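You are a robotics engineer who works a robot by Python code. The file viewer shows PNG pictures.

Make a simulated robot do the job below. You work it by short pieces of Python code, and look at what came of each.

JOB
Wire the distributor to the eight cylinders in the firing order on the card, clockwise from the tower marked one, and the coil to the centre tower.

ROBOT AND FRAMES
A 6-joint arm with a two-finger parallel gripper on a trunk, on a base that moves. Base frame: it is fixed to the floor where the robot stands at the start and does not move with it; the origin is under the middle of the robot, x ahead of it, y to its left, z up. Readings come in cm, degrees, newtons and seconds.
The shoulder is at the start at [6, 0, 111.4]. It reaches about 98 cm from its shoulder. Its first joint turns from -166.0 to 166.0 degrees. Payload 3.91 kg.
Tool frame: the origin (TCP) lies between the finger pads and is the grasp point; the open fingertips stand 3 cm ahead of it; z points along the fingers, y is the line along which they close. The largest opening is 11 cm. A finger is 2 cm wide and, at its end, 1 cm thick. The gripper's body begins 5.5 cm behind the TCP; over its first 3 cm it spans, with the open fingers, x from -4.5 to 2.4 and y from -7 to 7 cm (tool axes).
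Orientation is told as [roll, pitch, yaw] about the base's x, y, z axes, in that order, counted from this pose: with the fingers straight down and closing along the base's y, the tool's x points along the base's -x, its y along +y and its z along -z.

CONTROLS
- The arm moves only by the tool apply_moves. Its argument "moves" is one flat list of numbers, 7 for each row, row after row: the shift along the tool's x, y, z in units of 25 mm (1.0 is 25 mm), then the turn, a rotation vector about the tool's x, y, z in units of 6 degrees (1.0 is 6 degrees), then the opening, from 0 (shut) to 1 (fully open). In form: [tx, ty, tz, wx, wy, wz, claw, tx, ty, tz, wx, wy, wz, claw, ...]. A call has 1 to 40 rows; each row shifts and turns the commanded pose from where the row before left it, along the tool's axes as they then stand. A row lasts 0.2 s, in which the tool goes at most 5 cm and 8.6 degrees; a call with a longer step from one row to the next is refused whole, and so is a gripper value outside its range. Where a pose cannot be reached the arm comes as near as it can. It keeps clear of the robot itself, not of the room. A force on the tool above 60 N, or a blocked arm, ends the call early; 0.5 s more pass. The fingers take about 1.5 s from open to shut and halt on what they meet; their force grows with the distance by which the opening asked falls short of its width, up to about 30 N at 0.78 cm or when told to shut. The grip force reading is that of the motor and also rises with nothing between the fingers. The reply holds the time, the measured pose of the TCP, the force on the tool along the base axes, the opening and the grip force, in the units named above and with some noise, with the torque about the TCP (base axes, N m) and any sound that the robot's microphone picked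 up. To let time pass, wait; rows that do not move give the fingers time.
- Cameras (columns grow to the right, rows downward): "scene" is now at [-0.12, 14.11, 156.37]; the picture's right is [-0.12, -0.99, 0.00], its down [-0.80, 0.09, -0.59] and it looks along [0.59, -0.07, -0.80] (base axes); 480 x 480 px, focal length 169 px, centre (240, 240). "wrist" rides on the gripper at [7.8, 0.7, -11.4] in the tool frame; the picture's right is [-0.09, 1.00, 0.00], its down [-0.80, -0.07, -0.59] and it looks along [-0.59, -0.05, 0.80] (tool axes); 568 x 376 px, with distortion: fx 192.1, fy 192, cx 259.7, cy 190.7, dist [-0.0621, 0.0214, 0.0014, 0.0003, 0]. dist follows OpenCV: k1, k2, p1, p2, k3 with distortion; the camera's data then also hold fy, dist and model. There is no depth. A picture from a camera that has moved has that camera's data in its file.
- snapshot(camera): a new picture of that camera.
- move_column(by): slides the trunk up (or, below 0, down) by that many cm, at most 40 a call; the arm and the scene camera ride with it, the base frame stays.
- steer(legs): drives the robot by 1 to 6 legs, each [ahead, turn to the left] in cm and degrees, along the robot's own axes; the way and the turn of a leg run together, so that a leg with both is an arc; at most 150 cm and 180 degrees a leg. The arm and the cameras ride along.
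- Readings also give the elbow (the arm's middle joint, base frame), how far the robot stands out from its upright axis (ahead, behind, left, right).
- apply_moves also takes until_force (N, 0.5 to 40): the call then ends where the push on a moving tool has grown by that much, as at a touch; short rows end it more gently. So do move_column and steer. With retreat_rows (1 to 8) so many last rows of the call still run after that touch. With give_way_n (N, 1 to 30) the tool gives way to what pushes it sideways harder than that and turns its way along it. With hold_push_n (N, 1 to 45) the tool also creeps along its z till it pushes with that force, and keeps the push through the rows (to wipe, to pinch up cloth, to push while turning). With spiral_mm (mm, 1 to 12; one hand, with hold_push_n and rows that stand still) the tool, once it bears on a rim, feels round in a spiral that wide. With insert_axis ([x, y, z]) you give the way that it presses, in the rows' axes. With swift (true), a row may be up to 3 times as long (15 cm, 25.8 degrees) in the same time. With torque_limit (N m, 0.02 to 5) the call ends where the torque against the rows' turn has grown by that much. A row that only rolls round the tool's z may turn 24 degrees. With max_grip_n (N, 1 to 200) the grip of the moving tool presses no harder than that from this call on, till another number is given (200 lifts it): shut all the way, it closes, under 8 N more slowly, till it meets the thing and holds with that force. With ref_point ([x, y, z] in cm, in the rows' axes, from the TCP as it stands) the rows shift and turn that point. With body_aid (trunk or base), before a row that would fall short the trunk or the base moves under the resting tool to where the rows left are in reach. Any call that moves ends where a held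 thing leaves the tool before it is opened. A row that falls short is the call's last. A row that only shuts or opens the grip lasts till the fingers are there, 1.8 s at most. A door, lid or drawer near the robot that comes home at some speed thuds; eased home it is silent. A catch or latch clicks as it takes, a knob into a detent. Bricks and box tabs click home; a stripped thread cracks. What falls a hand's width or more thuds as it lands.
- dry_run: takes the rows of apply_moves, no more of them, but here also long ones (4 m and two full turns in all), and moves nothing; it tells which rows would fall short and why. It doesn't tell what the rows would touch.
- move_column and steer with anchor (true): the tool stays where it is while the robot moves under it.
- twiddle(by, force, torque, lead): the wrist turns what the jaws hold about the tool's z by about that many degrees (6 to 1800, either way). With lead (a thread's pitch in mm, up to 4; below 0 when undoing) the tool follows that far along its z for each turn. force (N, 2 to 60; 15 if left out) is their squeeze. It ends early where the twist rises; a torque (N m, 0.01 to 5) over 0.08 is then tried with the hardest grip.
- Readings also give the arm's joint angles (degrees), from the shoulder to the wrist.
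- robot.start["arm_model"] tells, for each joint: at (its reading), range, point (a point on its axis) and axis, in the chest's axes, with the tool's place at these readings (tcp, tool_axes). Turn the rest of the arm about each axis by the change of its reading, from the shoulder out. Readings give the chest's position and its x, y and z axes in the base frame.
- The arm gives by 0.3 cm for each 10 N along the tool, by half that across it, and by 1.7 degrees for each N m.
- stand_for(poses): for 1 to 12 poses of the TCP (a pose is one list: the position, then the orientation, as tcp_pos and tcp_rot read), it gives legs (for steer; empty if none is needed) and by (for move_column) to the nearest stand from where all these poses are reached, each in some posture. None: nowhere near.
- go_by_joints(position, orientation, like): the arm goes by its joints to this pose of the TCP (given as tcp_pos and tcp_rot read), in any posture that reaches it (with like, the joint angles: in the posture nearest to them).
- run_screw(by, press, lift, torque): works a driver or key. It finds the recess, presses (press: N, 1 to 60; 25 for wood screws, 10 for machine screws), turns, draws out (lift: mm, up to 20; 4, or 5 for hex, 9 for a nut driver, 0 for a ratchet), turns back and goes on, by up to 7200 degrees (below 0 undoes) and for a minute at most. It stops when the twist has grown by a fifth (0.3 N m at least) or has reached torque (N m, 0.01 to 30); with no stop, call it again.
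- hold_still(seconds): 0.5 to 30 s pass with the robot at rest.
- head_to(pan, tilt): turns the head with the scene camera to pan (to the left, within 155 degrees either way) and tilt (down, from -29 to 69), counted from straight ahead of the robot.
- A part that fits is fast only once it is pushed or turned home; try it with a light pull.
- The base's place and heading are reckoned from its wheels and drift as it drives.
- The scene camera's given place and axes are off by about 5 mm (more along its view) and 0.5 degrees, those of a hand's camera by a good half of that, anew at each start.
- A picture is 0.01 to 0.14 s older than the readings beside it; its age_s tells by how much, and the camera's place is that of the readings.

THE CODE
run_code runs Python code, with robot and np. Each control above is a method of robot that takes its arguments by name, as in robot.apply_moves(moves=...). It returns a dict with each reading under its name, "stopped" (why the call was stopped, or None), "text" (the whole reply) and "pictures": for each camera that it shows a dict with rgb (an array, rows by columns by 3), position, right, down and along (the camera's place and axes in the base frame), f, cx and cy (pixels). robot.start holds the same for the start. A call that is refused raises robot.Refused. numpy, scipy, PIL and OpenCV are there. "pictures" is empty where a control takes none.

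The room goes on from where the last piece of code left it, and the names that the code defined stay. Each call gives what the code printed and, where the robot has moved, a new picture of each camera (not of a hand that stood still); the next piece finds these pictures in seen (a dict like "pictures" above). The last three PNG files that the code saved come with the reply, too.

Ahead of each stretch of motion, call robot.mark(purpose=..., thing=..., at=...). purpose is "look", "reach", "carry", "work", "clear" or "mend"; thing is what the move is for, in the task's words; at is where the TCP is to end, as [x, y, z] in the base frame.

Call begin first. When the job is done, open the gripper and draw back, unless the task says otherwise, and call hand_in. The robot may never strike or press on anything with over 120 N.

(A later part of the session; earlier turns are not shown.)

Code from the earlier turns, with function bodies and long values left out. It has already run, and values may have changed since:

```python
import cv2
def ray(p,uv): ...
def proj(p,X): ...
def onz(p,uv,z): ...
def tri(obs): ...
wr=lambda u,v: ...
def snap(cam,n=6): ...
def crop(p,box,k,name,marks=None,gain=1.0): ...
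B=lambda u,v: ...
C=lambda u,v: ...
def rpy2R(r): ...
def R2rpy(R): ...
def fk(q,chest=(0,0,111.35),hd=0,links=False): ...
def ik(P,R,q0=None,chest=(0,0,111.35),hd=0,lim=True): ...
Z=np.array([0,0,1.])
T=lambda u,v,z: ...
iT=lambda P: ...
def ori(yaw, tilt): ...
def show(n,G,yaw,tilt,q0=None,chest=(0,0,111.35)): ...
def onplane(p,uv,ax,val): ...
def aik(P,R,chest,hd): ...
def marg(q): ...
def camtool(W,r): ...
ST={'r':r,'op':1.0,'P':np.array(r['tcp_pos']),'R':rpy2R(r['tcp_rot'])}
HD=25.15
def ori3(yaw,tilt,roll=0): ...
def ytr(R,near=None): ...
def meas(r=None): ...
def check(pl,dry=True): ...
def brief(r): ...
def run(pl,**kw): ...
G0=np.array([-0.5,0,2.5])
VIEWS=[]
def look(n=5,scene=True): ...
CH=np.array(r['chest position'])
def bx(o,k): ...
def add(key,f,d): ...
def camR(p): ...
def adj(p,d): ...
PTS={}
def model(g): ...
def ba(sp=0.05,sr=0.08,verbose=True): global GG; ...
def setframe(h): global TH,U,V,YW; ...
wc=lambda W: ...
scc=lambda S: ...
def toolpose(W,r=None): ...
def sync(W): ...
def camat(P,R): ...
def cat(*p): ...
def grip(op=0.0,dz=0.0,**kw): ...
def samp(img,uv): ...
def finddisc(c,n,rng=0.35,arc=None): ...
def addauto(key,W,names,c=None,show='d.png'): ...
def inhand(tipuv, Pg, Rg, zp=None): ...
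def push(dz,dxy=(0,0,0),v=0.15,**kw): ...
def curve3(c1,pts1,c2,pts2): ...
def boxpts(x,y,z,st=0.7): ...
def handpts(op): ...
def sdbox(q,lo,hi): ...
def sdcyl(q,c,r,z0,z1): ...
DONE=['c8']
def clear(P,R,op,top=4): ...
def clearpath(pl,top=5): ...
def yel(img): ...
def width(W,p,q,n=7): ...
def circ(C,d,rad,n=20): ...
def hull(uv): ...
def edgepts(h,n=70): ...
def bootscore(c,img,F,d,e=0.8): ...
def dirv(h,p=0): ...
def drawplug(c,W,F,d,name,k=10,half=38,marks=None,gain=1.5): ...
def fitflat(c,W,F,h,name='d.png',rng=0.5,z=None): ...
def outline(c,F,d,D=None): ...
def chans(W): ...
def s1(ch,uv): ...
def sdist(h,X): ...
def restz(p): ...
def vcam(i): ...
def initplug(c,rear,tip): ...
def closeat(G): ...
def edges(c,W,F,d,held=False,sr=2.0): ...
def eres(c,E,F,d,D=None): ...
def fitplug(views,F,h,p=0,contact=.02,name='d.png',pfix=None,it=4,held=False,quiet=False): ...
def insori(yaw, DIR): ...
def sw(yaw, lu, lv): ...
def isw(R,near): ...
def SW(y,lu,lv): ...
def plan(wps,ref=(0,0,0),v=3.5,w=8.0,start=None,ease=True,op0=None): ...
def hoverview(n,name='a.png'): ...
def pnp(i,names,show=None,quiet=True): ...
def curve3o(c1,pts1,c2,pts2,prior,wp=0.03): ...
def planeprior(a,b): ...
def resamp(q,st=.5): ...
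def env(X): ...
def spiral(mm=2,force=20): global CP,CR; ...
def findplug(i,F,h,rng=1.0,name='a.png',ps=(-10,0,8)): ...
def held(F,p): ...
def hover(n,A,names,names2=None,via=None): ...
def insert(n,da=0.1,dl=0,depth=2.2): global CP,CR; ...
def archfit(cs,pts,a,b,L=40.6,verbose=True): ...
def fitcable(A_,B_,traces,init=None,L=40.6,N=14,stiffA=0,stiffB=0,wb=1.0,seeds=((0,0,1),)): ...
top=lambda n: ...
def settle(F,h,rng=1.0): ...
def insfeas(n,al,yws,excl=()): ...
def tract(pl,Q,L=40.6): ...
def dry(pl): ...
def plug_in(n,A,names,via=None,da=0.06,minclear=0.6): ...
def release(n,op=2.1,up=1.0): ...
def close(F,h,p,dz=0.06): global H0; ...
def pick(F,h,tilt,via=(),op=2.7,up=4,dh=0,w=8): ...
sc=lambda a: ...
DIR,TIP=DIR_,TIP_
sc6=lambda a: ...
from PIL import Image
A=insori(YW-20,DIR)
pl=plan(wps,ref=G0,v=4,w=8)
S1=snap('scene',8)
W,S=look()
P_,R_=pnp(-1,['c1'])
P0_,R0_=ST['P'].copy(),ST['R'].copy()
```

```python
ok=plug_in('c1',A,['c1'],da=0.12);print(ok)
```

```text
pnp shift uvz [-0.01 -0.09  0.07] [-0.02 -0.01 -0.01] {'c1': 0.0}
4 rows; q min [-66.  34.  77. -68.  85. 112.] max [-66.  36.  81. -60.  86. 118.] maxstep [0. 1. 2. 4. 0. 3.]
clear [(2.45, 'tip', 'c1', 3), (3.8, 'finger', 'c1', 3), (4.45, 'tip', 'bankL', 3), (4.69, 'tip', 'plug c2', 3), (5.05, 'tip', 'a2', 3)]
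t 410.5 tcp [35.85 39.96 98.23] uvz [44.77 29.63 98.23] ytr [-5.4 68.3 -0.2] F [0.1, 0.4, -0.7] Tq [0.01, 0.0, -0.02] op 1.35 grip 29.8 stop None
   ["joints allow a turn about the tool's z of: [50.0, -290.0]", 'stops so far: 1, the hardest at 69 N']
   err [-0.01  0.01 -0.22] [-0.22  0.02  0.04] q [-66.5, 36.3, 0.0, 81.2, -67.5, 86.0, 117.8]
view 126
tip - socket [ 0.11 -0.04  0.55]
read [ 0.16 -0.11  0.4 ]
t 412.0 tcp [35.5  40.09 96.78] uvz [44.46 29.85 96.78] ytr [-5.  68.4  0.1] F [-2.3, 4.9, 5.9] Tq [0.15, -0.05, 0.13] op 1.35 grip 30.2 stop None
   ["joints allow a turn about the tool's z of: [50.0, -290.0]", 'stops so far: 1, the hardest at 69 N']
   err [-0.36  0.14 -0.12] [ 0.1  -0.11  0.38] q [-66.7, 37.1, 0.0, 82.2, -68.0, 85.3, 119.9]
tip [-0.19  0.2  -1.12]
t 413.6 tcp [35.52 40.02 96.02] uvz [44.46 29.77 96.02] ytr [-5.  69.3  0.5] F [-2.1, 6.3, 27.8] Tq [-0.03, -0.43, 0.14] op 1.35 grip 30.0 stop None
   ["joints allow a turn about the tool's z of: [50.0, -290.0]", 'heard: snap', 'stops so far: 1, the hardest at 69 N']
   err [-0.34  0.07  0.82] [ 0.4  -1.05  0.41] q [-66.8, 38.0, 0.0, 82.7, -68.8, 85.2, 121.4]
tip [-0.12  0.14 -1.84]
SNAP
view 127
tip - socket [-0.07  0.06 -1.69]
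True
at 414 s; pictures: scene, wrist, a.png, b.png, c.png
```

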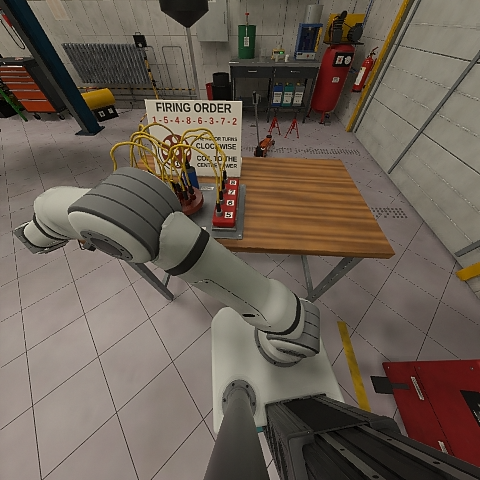

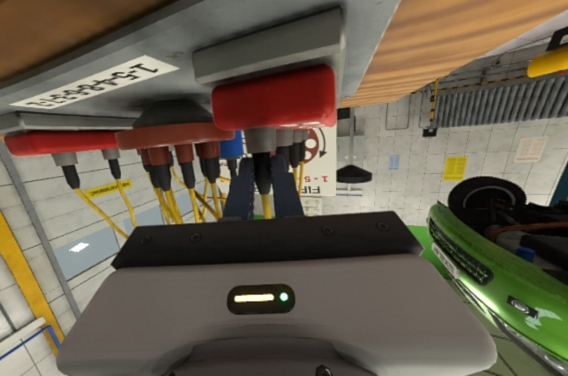

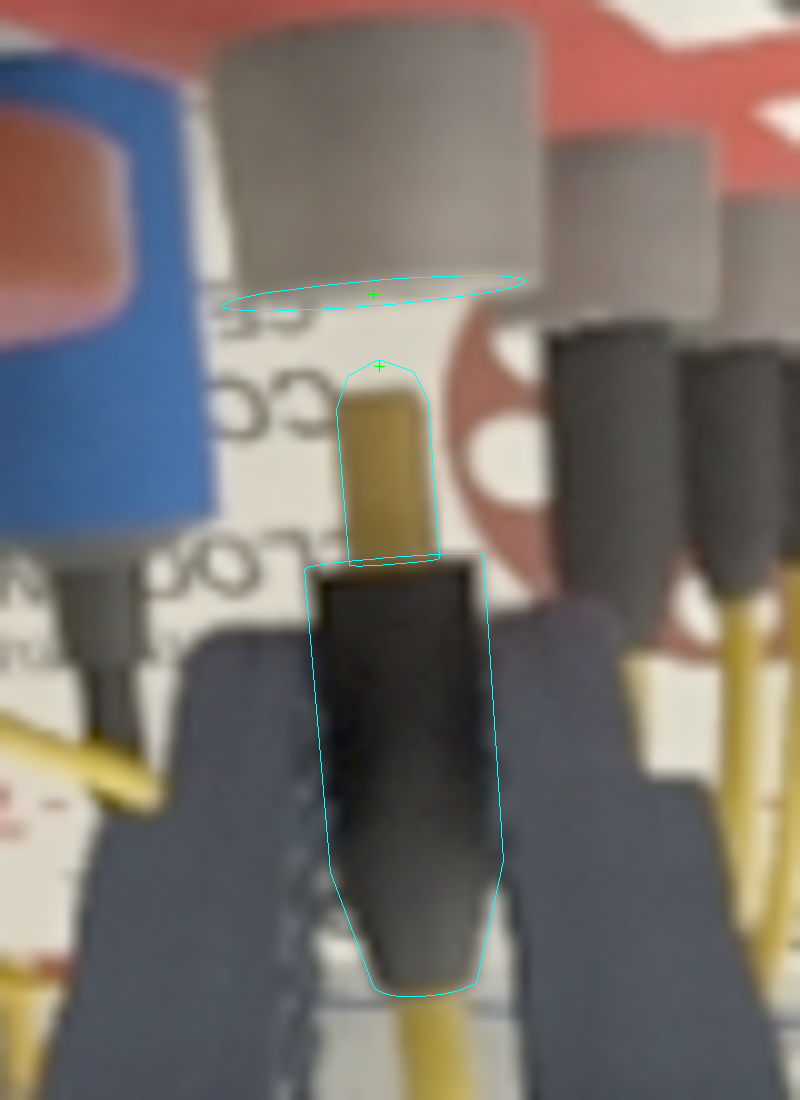

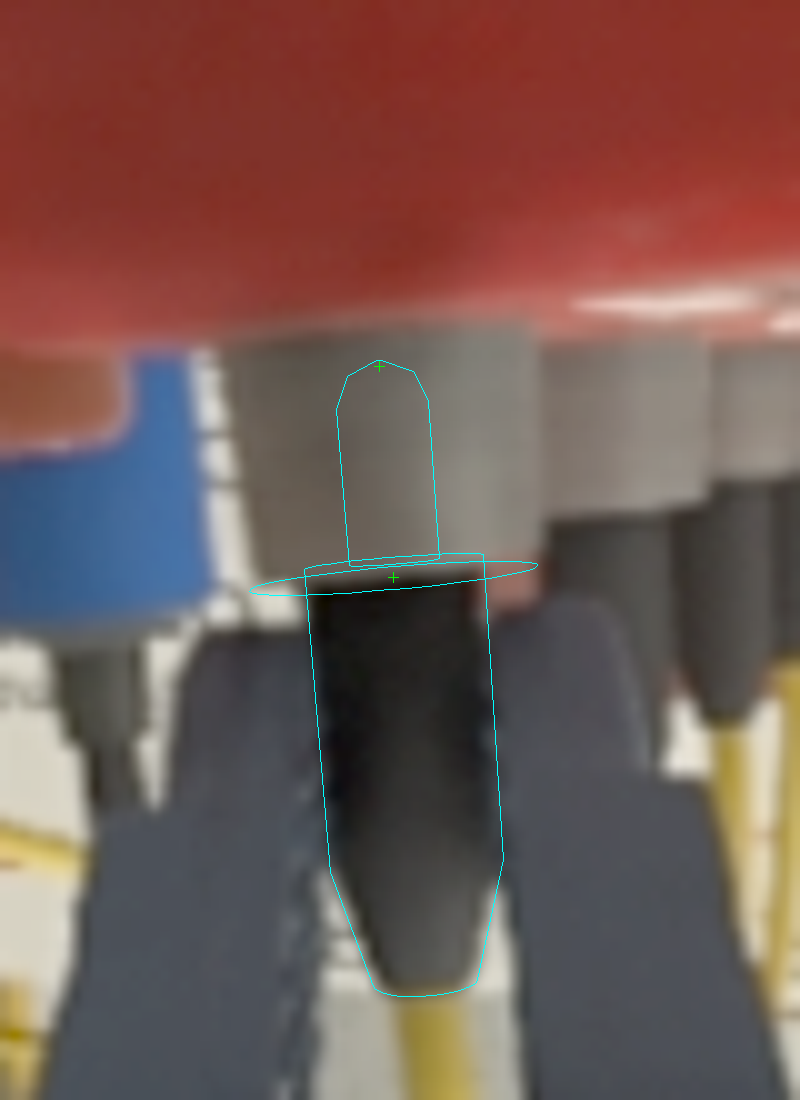

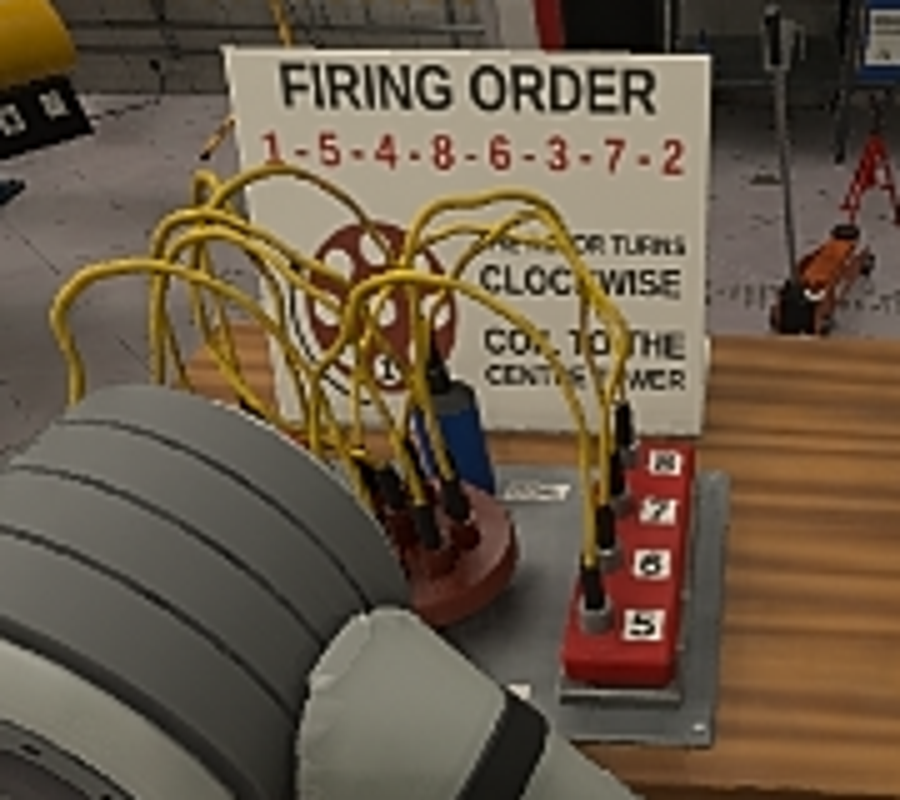

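```python
release('c1')
g=ST['P']+ST['R']@G0;a=ytr(ST['R'],ST['yaw']);zz=ST['R'][:,2]
pl=plan([(g-3.0*zz,(a[0],a[1],0),2.3),(g-9*zz+1.0*Z,(a[0],a[1]-6,0),5.0)],ref=G0,v=2.5,w=6);check(pl,False);clearpath(pl)
if dry(pl):
    r=run(pl)
    W,S=look(8);sync(W)
    crop(W,(50,80,330,240),5,'a.png',gain=1.4)
```

```text
t 414.3 tcp [35.74 39.74 95.97] uvz [44.6  29.45 95.97] ytr [-5.5 68.1 -0.2] F [0.1, -0.6, 0.0] Tq [-0.02, 0.0, 0.03] op 2.06 grip 0.0 stop None
   ["joints allow a turn about the tool's z of: [50.0, -290.0]", 'stops so far: 1, the hardest at 69 N']
   err [-0.12 -0.21 -0.23] [-0.17  0.22 -0.06] q [-66.5, 37.7, 0.0, 82.6, -67.5, 85.0, 120.5]
6 rows; q min [-73.  36.  75. -67.  86. 115.] max [-67.  37.  82. -59.  92. 120.] maxstep [2. 0. 2. 2. 2. 2.]
clear [(0.24, 'tip', 'plug c1', 0), (0.4, 'tip', 'c1', 0), (1.53, 'tip', 'lead c1', 0), (2.32, 'tip', 'bankL', 0), (2.42, 'finger', 'plug c1', 0)]
every row is in reach
t 416.0 tcp [ 27.56  40.87 100.52] uvz [ 36.97  32.6  100.52] ytr [-5.2 62.2  0.1] F [-0.9, 0.0, 0.9] Tq [-0.01, -0.01, 0.0] op 5.02 grip 0.0 stop None
   ["joints allow a turn about the tool's z of: [50.0, -280.0]", 'stops so far: 1, the hardest at 69 N']
   err [ 0.07  0.33 -0.07] [ 0.13 -0.11  0.23] q [-73.3, 36.2, 0.0, 74.4, -59.3, 91.8, 114.7]
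view 128
at 416 s; pictures: scene, wrist, a.png
```

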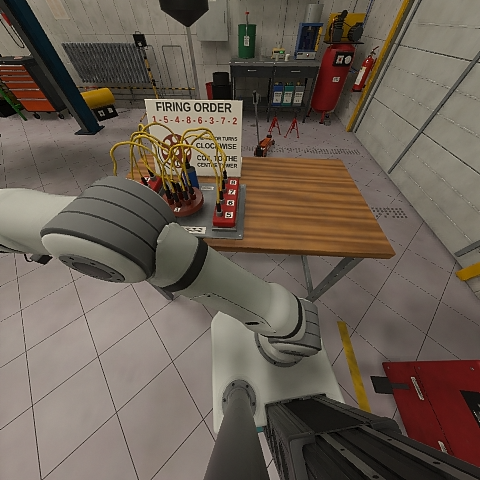

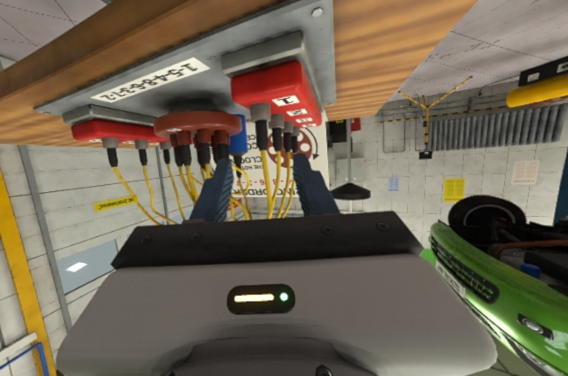

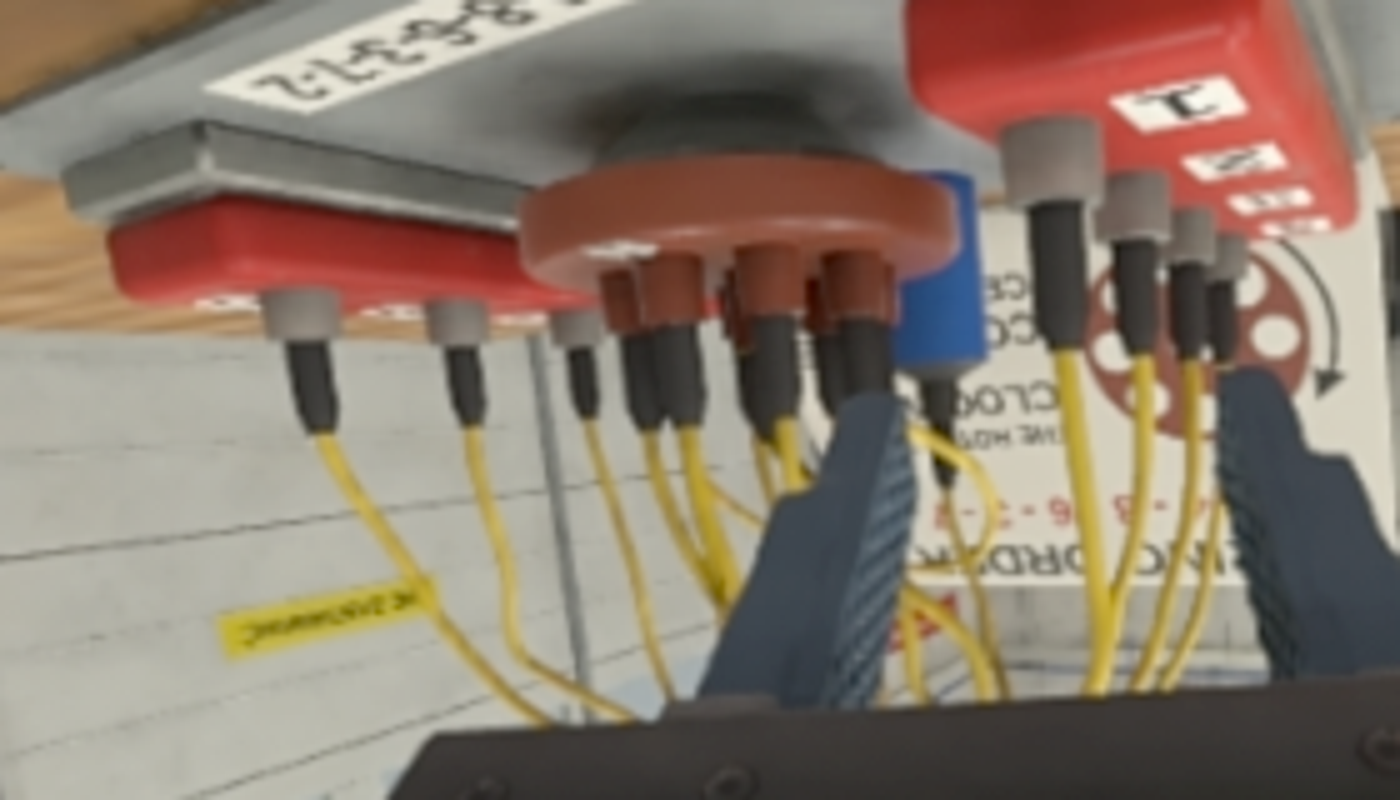

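```python
def cr180(p,box,k,name,gain=1.5):
    crop(p,box,k,name,gain=gain);Image.open(name).rotate(180).save(name)
cr180(W,(160,110,255,185),14,'a.png',1.8)
cr180(W,(95,125,185,185),14,'b.png',1.6)
crop(S,(100,110,250,235),9,'c.png',gain=1.2)
```

```text
at 416 s; pictures: a.png, b.png, c.png
```

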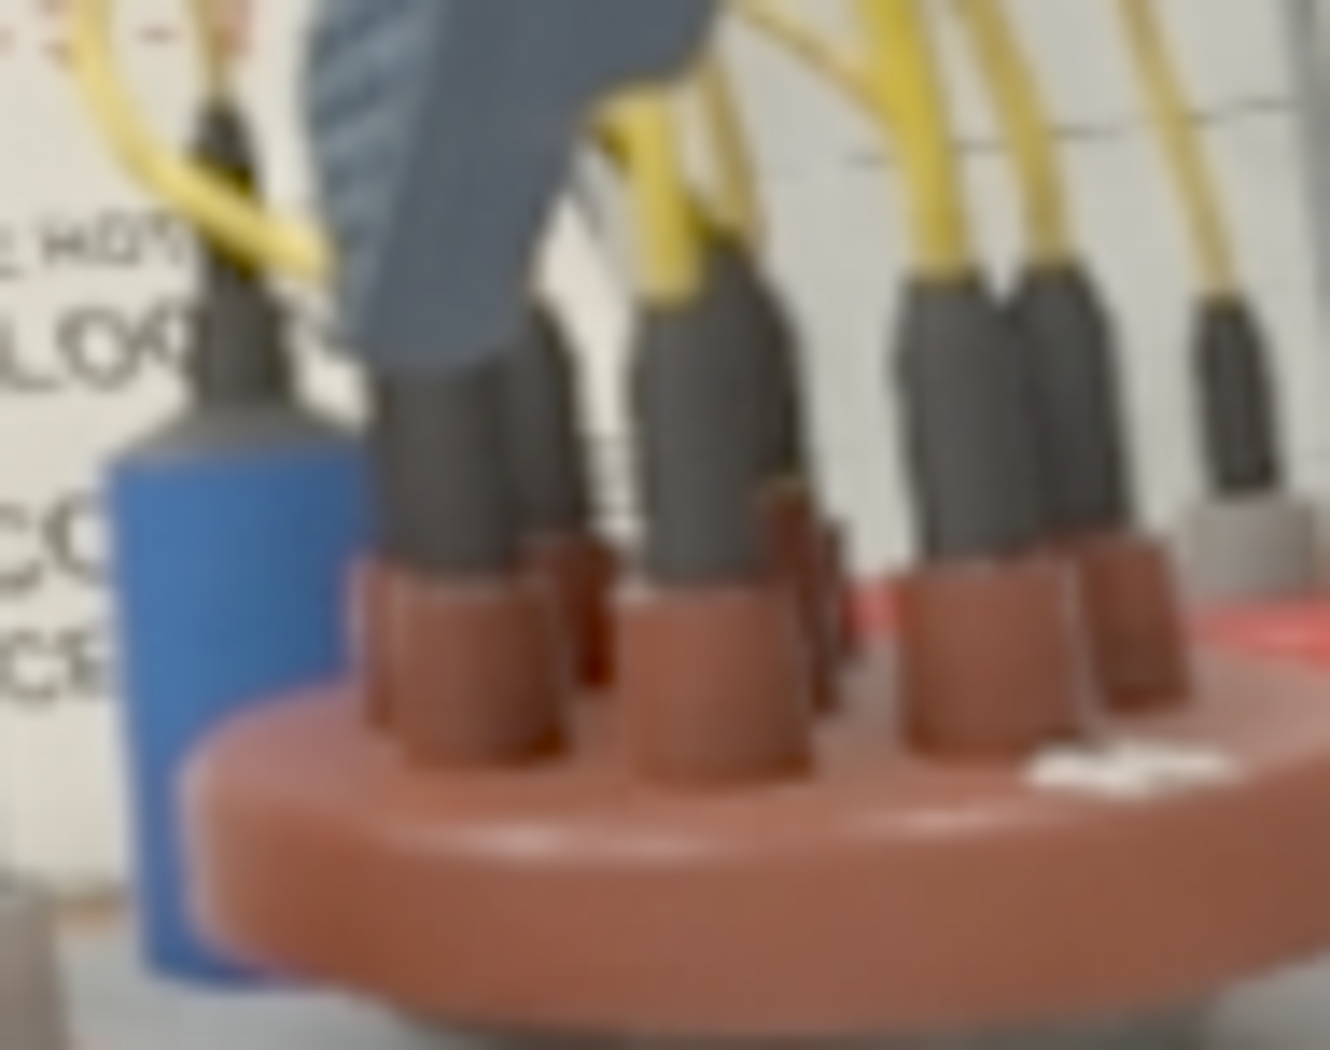

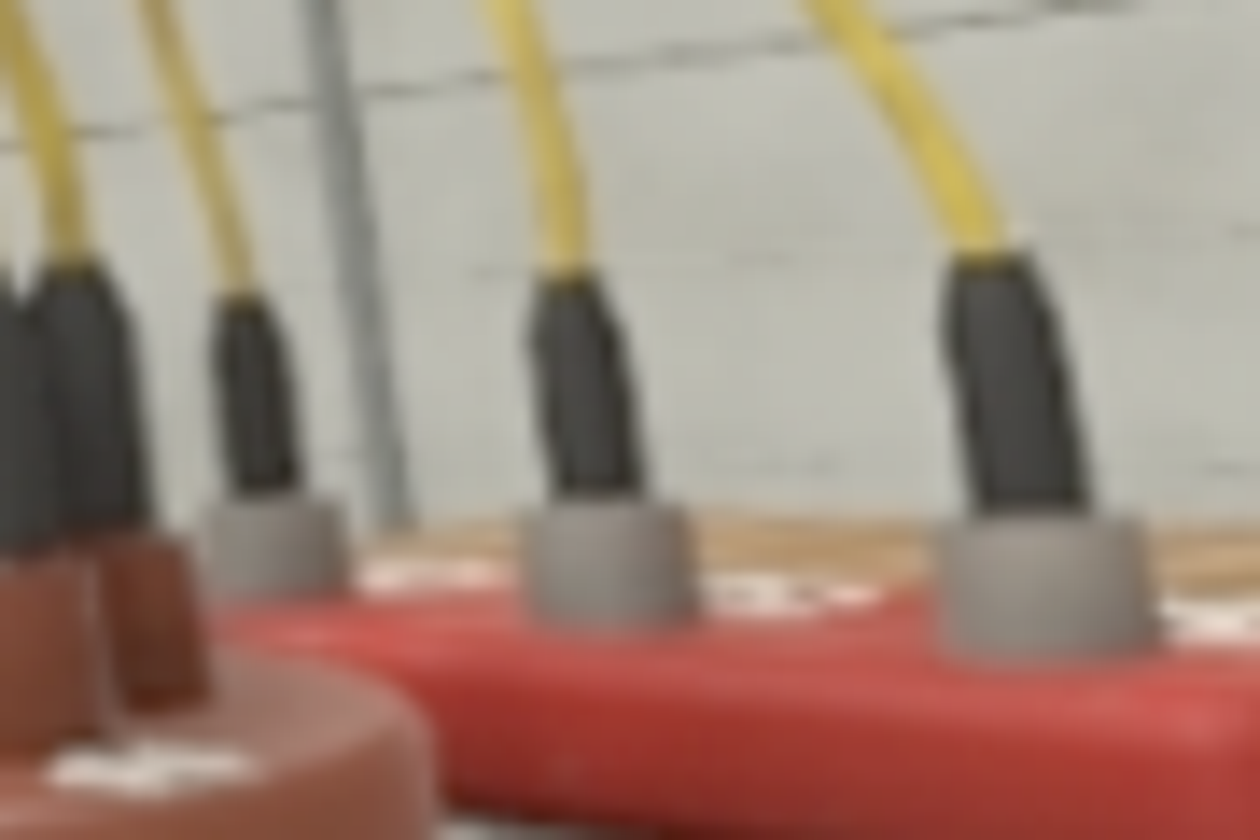

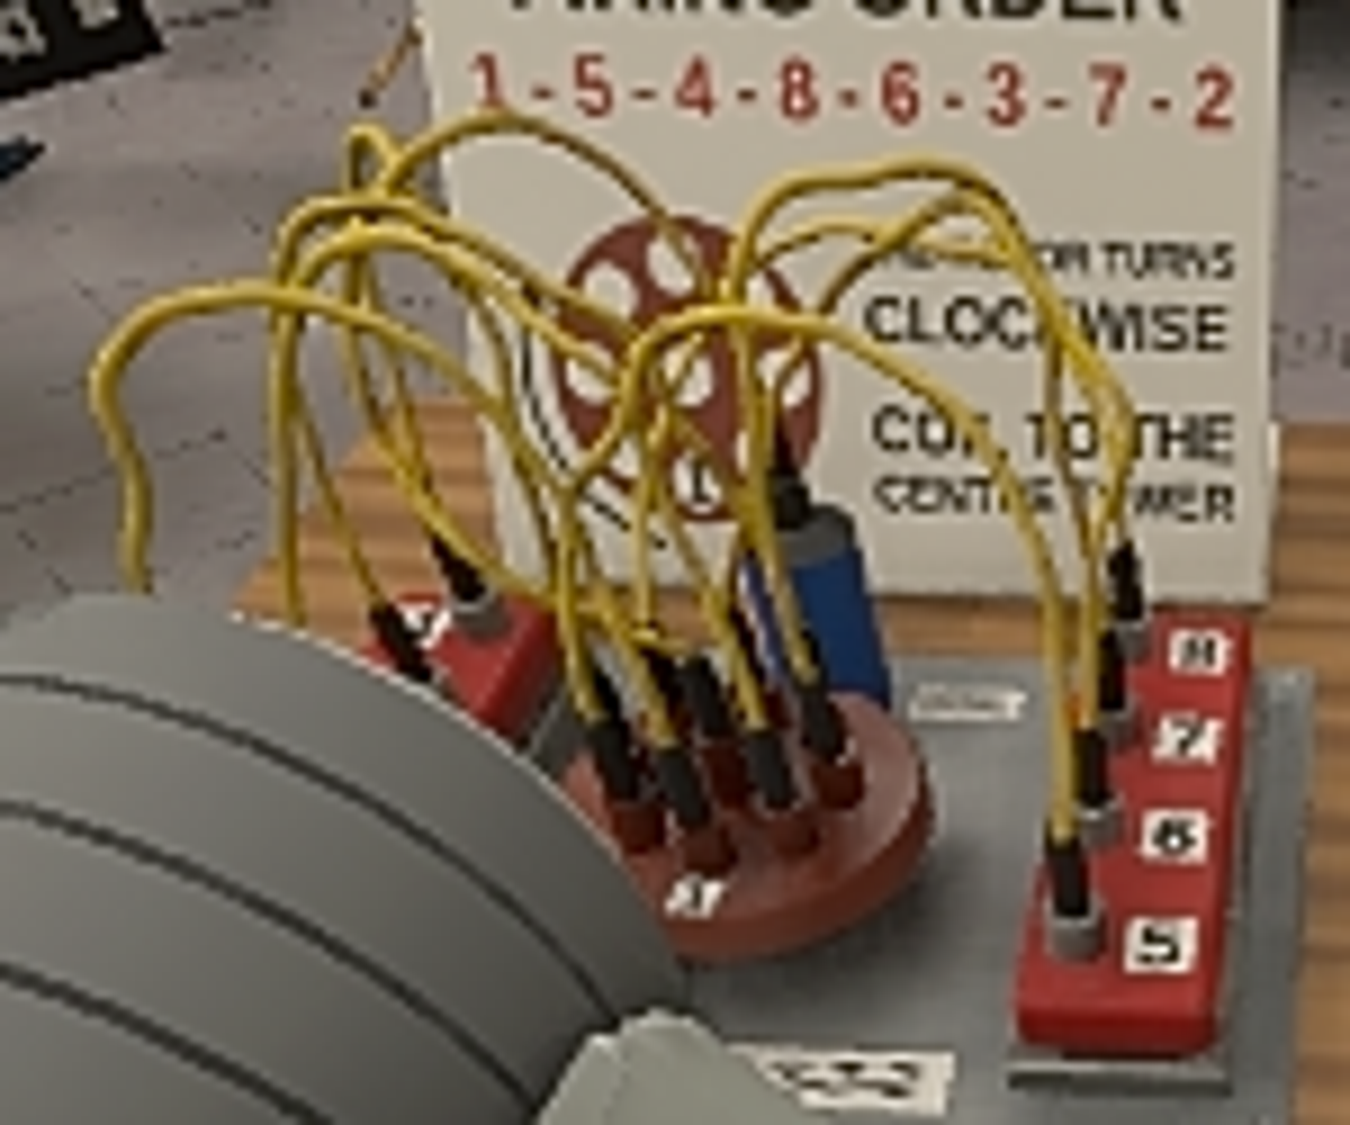

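```python
from PIL import ImageDraw
def zoomat(i,n,half=2.6,size=380,dz=1.2,draw=False,gain=1.8):
    c,Wv=vcam(i);X=PTS[n]+dz*Z;uv=proj(c,X);
    if not(0<uv[0]<568 and 0<uv[1]<376): return None
    s=np.linalg.norm(proj(c,X+Z*.5)-proj(c,X-Z*.5))
    pos=np.array(c['position']) if 'position' in c else None
    d=X-pos;dist=np.linalg.norm(d);d/=dist
    if d@np.array(c['along'])<0.3: return None
    rt=np.cross(d,Z);rt/=np.linalg.norm(rt);up=np.cross(rt,d)
    gx,gy=np.meshgrid(np.linspace(-half,half,size),np.linspace(half,-half,size))
    pts=X+gx[...,None]*rt+gy[...,None]*up
    q=proj(c,pts.reshape(-1,3)).reshape(size,size,2).astype(np.float32)
    im=cv2.remap(np.asarray(Wv['rgb']).astype(np.float32),q[...,0]-.5,q[...,1]-.5,cv2.INTER_CUBIC)
    im=Image.fromarray((255*np.clip(im/255,0,1)**(1/gain)).astype(np.uint8))
    t=iT(-d);ImageDraw.Draw(im).text((4,4),f'{i} {n} d{dist:.0f} az{np.degrees(np.arctan2(t[1],t[0]))%360:.0f} el{np.degrees(np.arcsin(t[2])):.0f}',fill=(0,255,255))
    if draw:
        dr=ImageDraw.Draw(im)
        for zz_,rr in((0,.95),(3.6,.4)):
            cc=circ(PTS[n]+zz_*Z,Z,rr,24);e=cc-pos;e=pos+e*(dist/(e@d))[:,None]-X
            xy=np.stack([(e@rt+half)/2/half*size,(half-e@up)/2/half*size],1);dr.line([tuple(x) for x in np.r_[xy,xy[:1]]],fill=(0,255,255))
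    return im
def sheet(ims,name,cols=4):
    ims=[x for x in ims if x is not None];s=ims[0].size[0];rows=-(-len(ims)//cols)
    o=Image.new('RGB',(s*cols,s*rows));[o.paste(x,(s*(k%cols),s*(k//cols))) for k,x in enumerate(ims)];o.save(name)
print(vcam(-1)[0].keys())
for i in range(60,129):
    try:
        c,_=vcam(i);pos=np.array(c['position']);t=iT(pos-PTS['TC']);dd=np.linalg.norm(t);uv=proj(c,PTS['TC'])
        if dd<36 and 0<uv[0]<568 and 0<uv[1]<260: print(i,round(dd),round(np.degrees(np.arctan2(t[1],t[0]))%360),round(np.degrees(np.arcsin(t[2]/dd))),uv.round(0),end=' | ')
    except Exception as e: pass
sheet([zoomat(i,'TC',3.2) for i in range(117,129)],'a.png')
```

```text
dict_keys(['position', 'right', 'down', 'along', 'f', 'cx', 'cy', 'fy', 'dist', 'model', 'age_s', 'rgb'])
62 26 97 17 [ 52. 135.] | 63 24 95 -1 [ 31. 166.] | 64 24 94 -6 [ 39. 193.] | 65 24 94 -7 [ 40. 196.] | 68 17 214 28 [312. 107.] | 69 15 212 14 [310. 127.] | 70 15 212 10 [312. 137.] | 71 15 213 5 [314. 156.] | 72 14 214 34 [286. 106.] | 73 14 214 32 [285. 110.] | 77 25 116 19 [102. 145.] | 78 23 115 6 [ 88. 161.] | 79 23 116 0 [ 91. 187.] | 82 20 200 26 [308. 121.] | 83 18 199 13 [311. 134.] | 84 17 199 5 [312. 159.] | 88 33 278 14 [295. 166.] | 89 32 279 5 [297. 160.] | 90 32 279 0 [296. 172.] | 91 32 267 3 [258. 176.] | 92 32 267 2 [258. 177.] | 95 23 191 26 [289. 141.] | 96 20 191 16 [290. 144.] | 97 20 191 9 [291. 165.] | 101 28 128 17 [156. 159.] | 102 27 128 6 [150. 166.] | 103 27 128 1 [151. 183.] | 106 22 165 25 [239. 149.] | 107 20 165 16 [235. 150.] | 108 20 165 14 [236. 158.] | 109 20 165 9 [236. 172.] | 113 34 259 12 [210. 165.] | 114 32 259 -1 [207. 148.] | 115 32 258 -5 [207. 159.] | 119 23 178 18 [261. 141.] | 120 21 179 2 [262. 135.] | 121 21 179 -5 [262. 154.] | 125 33 138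 8 [188. 153.] | 126 31 137 -1 [184. 152.] | 127 31 137 -6 [186. 165.] |
at 416 s; pictures: a.png
```

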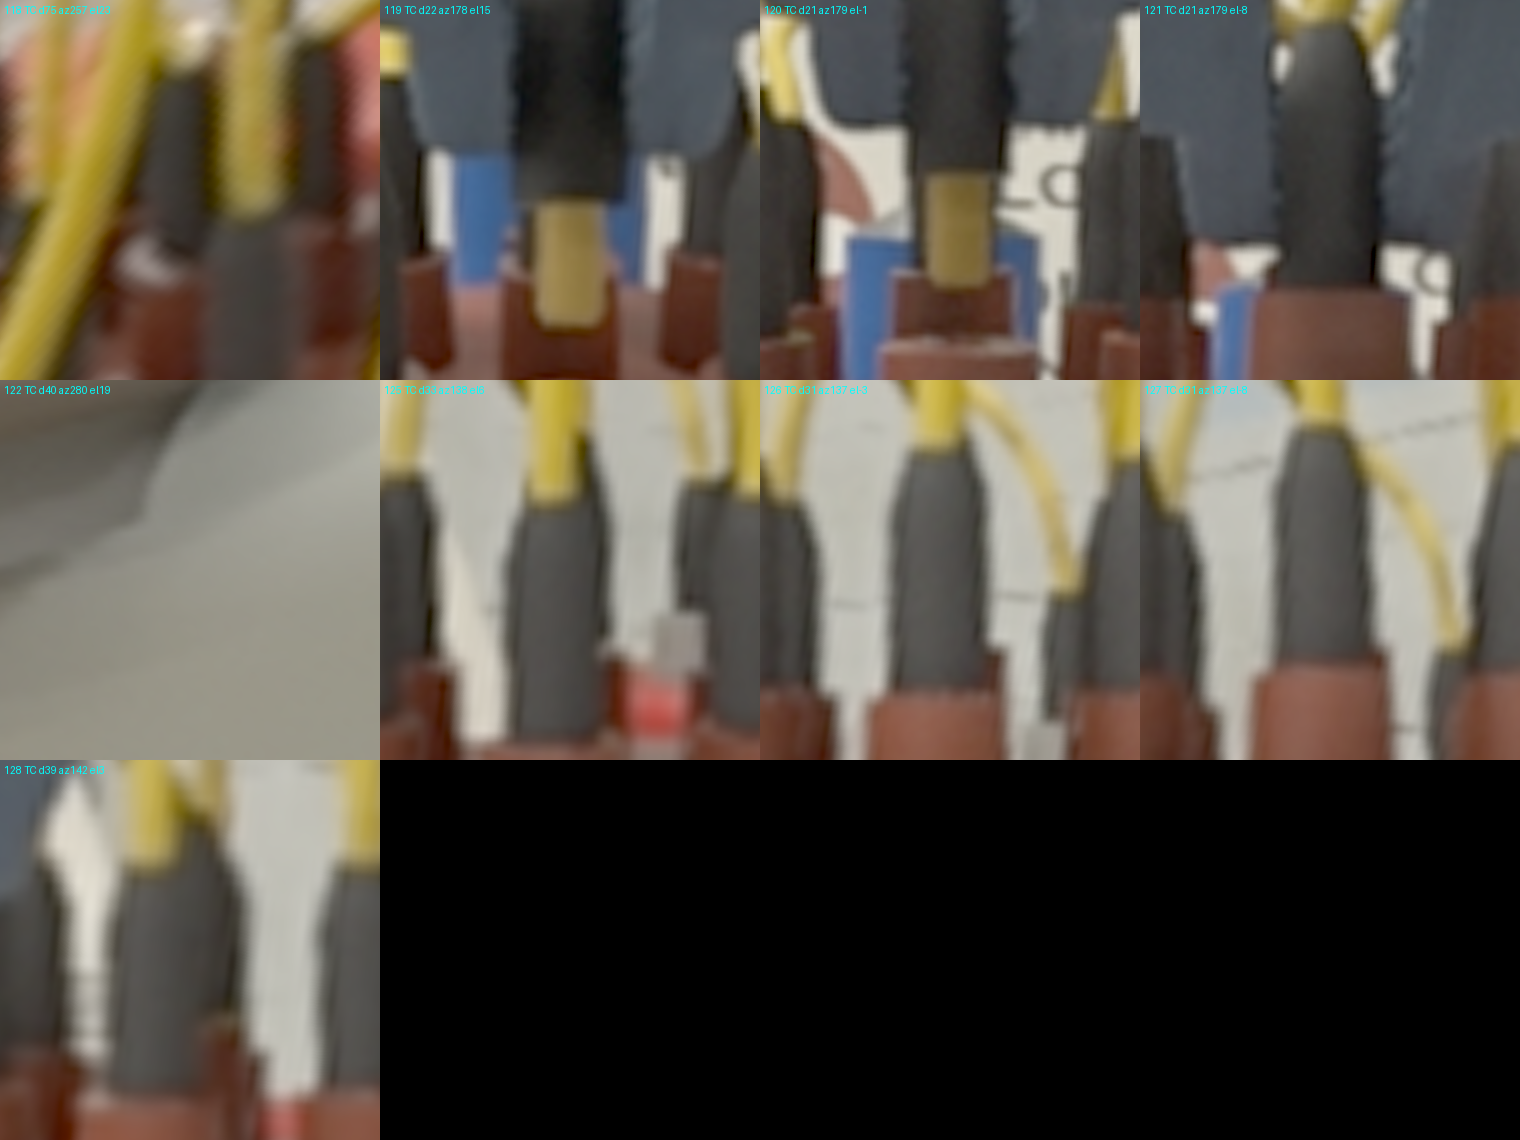

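```python
c0=camat(ST['P'],ST['R']);CT=ST['R'].T@(np.array(c0['position'])-ST['P']);print(CT, iT(np.array(c0['position'])))
def campose(az,dist,z,yaw,tilt):
    R=ori3(yaw,tilt);cp=PTS['TC']+dist*dirv(az+YW);cp[2]=z;return cp-R@CT,R
def hidden(cp,n):
    # how far the sight line to the boot's foot passes from other boots
    X=PTS[n];d=(X-cp)[:2];L=np.linalg.norm(d);d/=L;o=[]
    for m in DONE+['T1']:
        if m==n or m not in PTS: continue
        e=(PTS[m]-cp)[:2];s=e@d
        if 0<s<L-.5: o.append(abs(e[0]*d[1]-e[1]*d[0])*L/s-.7*L/s)
    return round(min(o+[9]),1)
print(DONE)
for az in (153,156,158,161):
  for dist,yaw,tilt in ((33,0,56),(36,-5,56),(36,10,56)):
    P,R=campose(az,dist,98,yaw,tilt);q=aik(P,R,CH,HD);cp=P+R@CT
    print(az,dist,yaw,iT(P+R@G0).round(1),None if q is None else q.round(0),clear(P,R,9,1),{n:hidden(cp,n) for n in ('TC','T4','T5','T6','T7','c8','coil')},proj(camat(P,R),PTS['TC']).round(0))
```

```text
[  7.97   0.42 -11.43] [24.09 37.65 98.93]
['c8', 'T4', 'coil', 'TC', 'c6', 'T5', 'T3', 'c4', 'T6', 'c3', 'T7', 'c7', 'T8', 'c2', 'T2', 'c5', 'T1', 'c1']
153 33 0 [40.8 24.  97.2] [-70.  23.  97. -58.  77. 118.] [(3.51, 'tip', 'plug c1')] {'TC': np.float64(0.8), 'T4': np.float64(-0.6), 'T5': np.float64(-0.6), 'T6': np.float64(0.3), 'T7': np.float64(-0.1), 'c8': np.float64(0.6), 'coil': np.float64(-0.5)} [226. 172.]
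153 36 -5 [37.7 24.  97.2] [-73.  25.  94. -54.  84. 121.] [(5.66, 'tip', 'bankL')] {'TC': np.float64(0.7), 'T4': np.float64(-0.6), 'T5': np.float64(-0.6), 'T6': np.float64(0.3), 'T7': np.float64(-0.1), 'c8': np.float64(0.9), 'coil': np.float64(-0.3)} [243. 172.]
153 36 10 [38.7 28.1 97.2] [-73.  24.  96. -60.  72. 114.] [(5.99, 'tip', 'bankL')] {'TC': np.float64(0.7), 'T4': np.float64(-0.6), 'T5': np.float64(-0.6), 'T6': np.float64(0.3), 'T7': np.float64(-0.1), 'c8': np.float64(0.9), 'coil': np.float64(-0.3)} [190. 175.]
156 33 0 [40.1 22.4 97.2] [-70.  21. 100. -58.  77. 119.] [(4.39, 'tip', 'plug c1')] {'TC': np.float64(1.0), 'T4': np.float64(-0.4), 'T5': np.float64(-0.7), 'T6': np.float64(-0.2), 'T7': np.float64(-0.2), 'c8': np.float64(1.6), 'coil': np.float64(-0.8)} [236. 172.]
156 36 -5 [36.9 22.3 97.2] [-73.  23.  98. -54.  83. 122.] [(6.29, 'tip', 'bankL')] {'TC': np.float64(1.0), 'T4': np.float64(-0.5), 'T5': np.float64(-0.7), 'T6': np.float64(-0.2), 'T7': np.float64(-0.3), 'c8': np.float64(1.9), 'coil': np.float64(-0.9)} [253. 172.]
156 36 10 [37.9 26.4 97.2] [-73.  22.  99. -61.  72. 116.] [(6.64, 'tip', 'bankL')] {'TC': np.float64(1.0), 'T4': np.float64(-0.5), 'T5': np.float64(-0.7), 'T6': np.float64(-0.2), 'T7': np.float64(-0.3), 'c8': np.float64(1.9), 'coil': np.float64(-0.9)} [201. 175.]
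158 33 0 [39.6 21.4 97.2] [-70.  20. 102. -58.  77. 120.] [(4.67, 'tip', 'bankL')] {'TC': np.float64(1.1), 'T4': np.float64(-0.3), 'T5': np.float64(-0.4), 'T6': np.float64(-0.5), 'T7': np.float64(-0.4), 'c8': np.float64(2.3), 'coil': np.float64(-0.7)} [243. 171.]
158 36 -5 [36.4 21.2 97.2] [-74.  21. 100. -54.  83. 123.] [(6.69, 'tip', 'bankL')] {'TC': np.float64(1.1), 'T4': np.float64(-0.3), 'T5': np.float64(-0.4), 'T6': np.float64(-0.5), 'T7': np.float64(-0.4), 'c8': np.float64(2.6), 'coil': np.float64(-0.8)} [260. 171.]
158 36 10 [37.4 25.3 97.2] [-74.  20. 102. -61.  72. 117.] [(7.05, 'tip', 'bankL')] {'TC': np.float64(1.1), 'T4': np.float64(-0.3), 'T5': np.float64(-0.4), 'T6': np.float64(-0.5), 'T7': np.float64(-0.4), 'c8': np.float64(2.6), 'coil': np.float64(-0.8)} [209. 174.]
161 33 0 [39.  19.8 97.2] [-71.  18. 105. -58.  77. 121.] [(5.19, 'tip', 'bankL')] {'TC': np.float64(0.8), 'T4': np.float64(-0.1), 'T5': np.float64(0.1), 'T6': np.float64(-0.8), 'T7': np.float64(-0.6), 'c8': np.float64(2.9), 'coil': np.float64(-0.2)} [253. 170.]
161 36 -5 [35.7 19.4 97.2] [-74.  19. 104. -54.  83. 124.] [(7.43, 'tip', 'bankL')] {'TC': np.float64(0.8), 'T4': np.float64(-0.2), 'T5': np.float64(0.1), 'T6': np.float64(-0.8), 'T7': np.float64(-0.6), 'c8': np.float64(2.8), 'coil': np.float64(-0.3)} [270. 170.]
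161 36 10 [36.7 23.5 97.2] [-74.  18. 105. -61.  72. 118.] [(7.6, 'tip', 'bankL')] {'TC': np.float64(0.8), 'T4': np.float64(-0.2), 'T5': np.float64(0.1), 'T6': np.float64(-0.8), 'T7': np.float64(-0.6), 'c8': np.float64(2.8), 'coil': np.float64(-0.3)} [219. 174.]
at 416 s; pictures: none, as the robot has not moved
```

```python
P,R=campose(160.5,38,99.5,0,56)
pl=plan([(P+R@G0,(0,56),11)],ref=G0,v=3,w=6);check(pl,False);clearpath(pl);print(iT(P+R@G0))
if dry(pl):
    robot.mark(purpose='clear',thing='the wired distributor',at=P.tolist())
    r=run(pl)
    W,S=look(10);sync(W)
    sheet([zoomat(-1,n,3.2) for n in ('TC','T1','T2','T3','T4','T5','T6','T7','T8','coil','c8','c7')],'a.png')
    cr180(W,(150,110,370,215),6,'b.png',1.6)
    crop(S,(100,110,250,235),8,'c.png',gain=1.2)
```

```text
6 rows; q min [-76.  19.  78. -59.  82. 115.] max [-73.  34. 101. -55.  91. 121.] maxstep [1. 4. 7. 1. 2. 2.]
clear [(7.28, 'tip', 'bankL', 0), (7.72, 'tip', 'plug c1', 0), (7.73, 'tip', 'lead c1', 0), (8.87, 'tip', 'c1', 0), (9.66, 'finger', 'bankL', 0)]
[34.41 21.7  98.73]
every row is in reach
t 417.5 tcp [25.42 29.55 99.67] uvz [32.05 22.19 99.67] ytr [-0.2 55.9  0. ] F [0.2, -0.2, 0.6] Tq [-0.01, 0.02, -0.02] op 10.99 grip 0.0 stop None
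   ["joints allow a turn about the tool's z of: [50.0, -290.0]", 'stops so far: 1, the hardest at 69 N']
   err [-0.06 -0.13 -0.05] [ 0.   0.1 -0.2] q [-76.6, 18.5, 0.0, 101.4, -54.8, 82.5, 121.3]
view 129
at 418 s; pictures: scene, wrist, a.png, b.png, c.png
```

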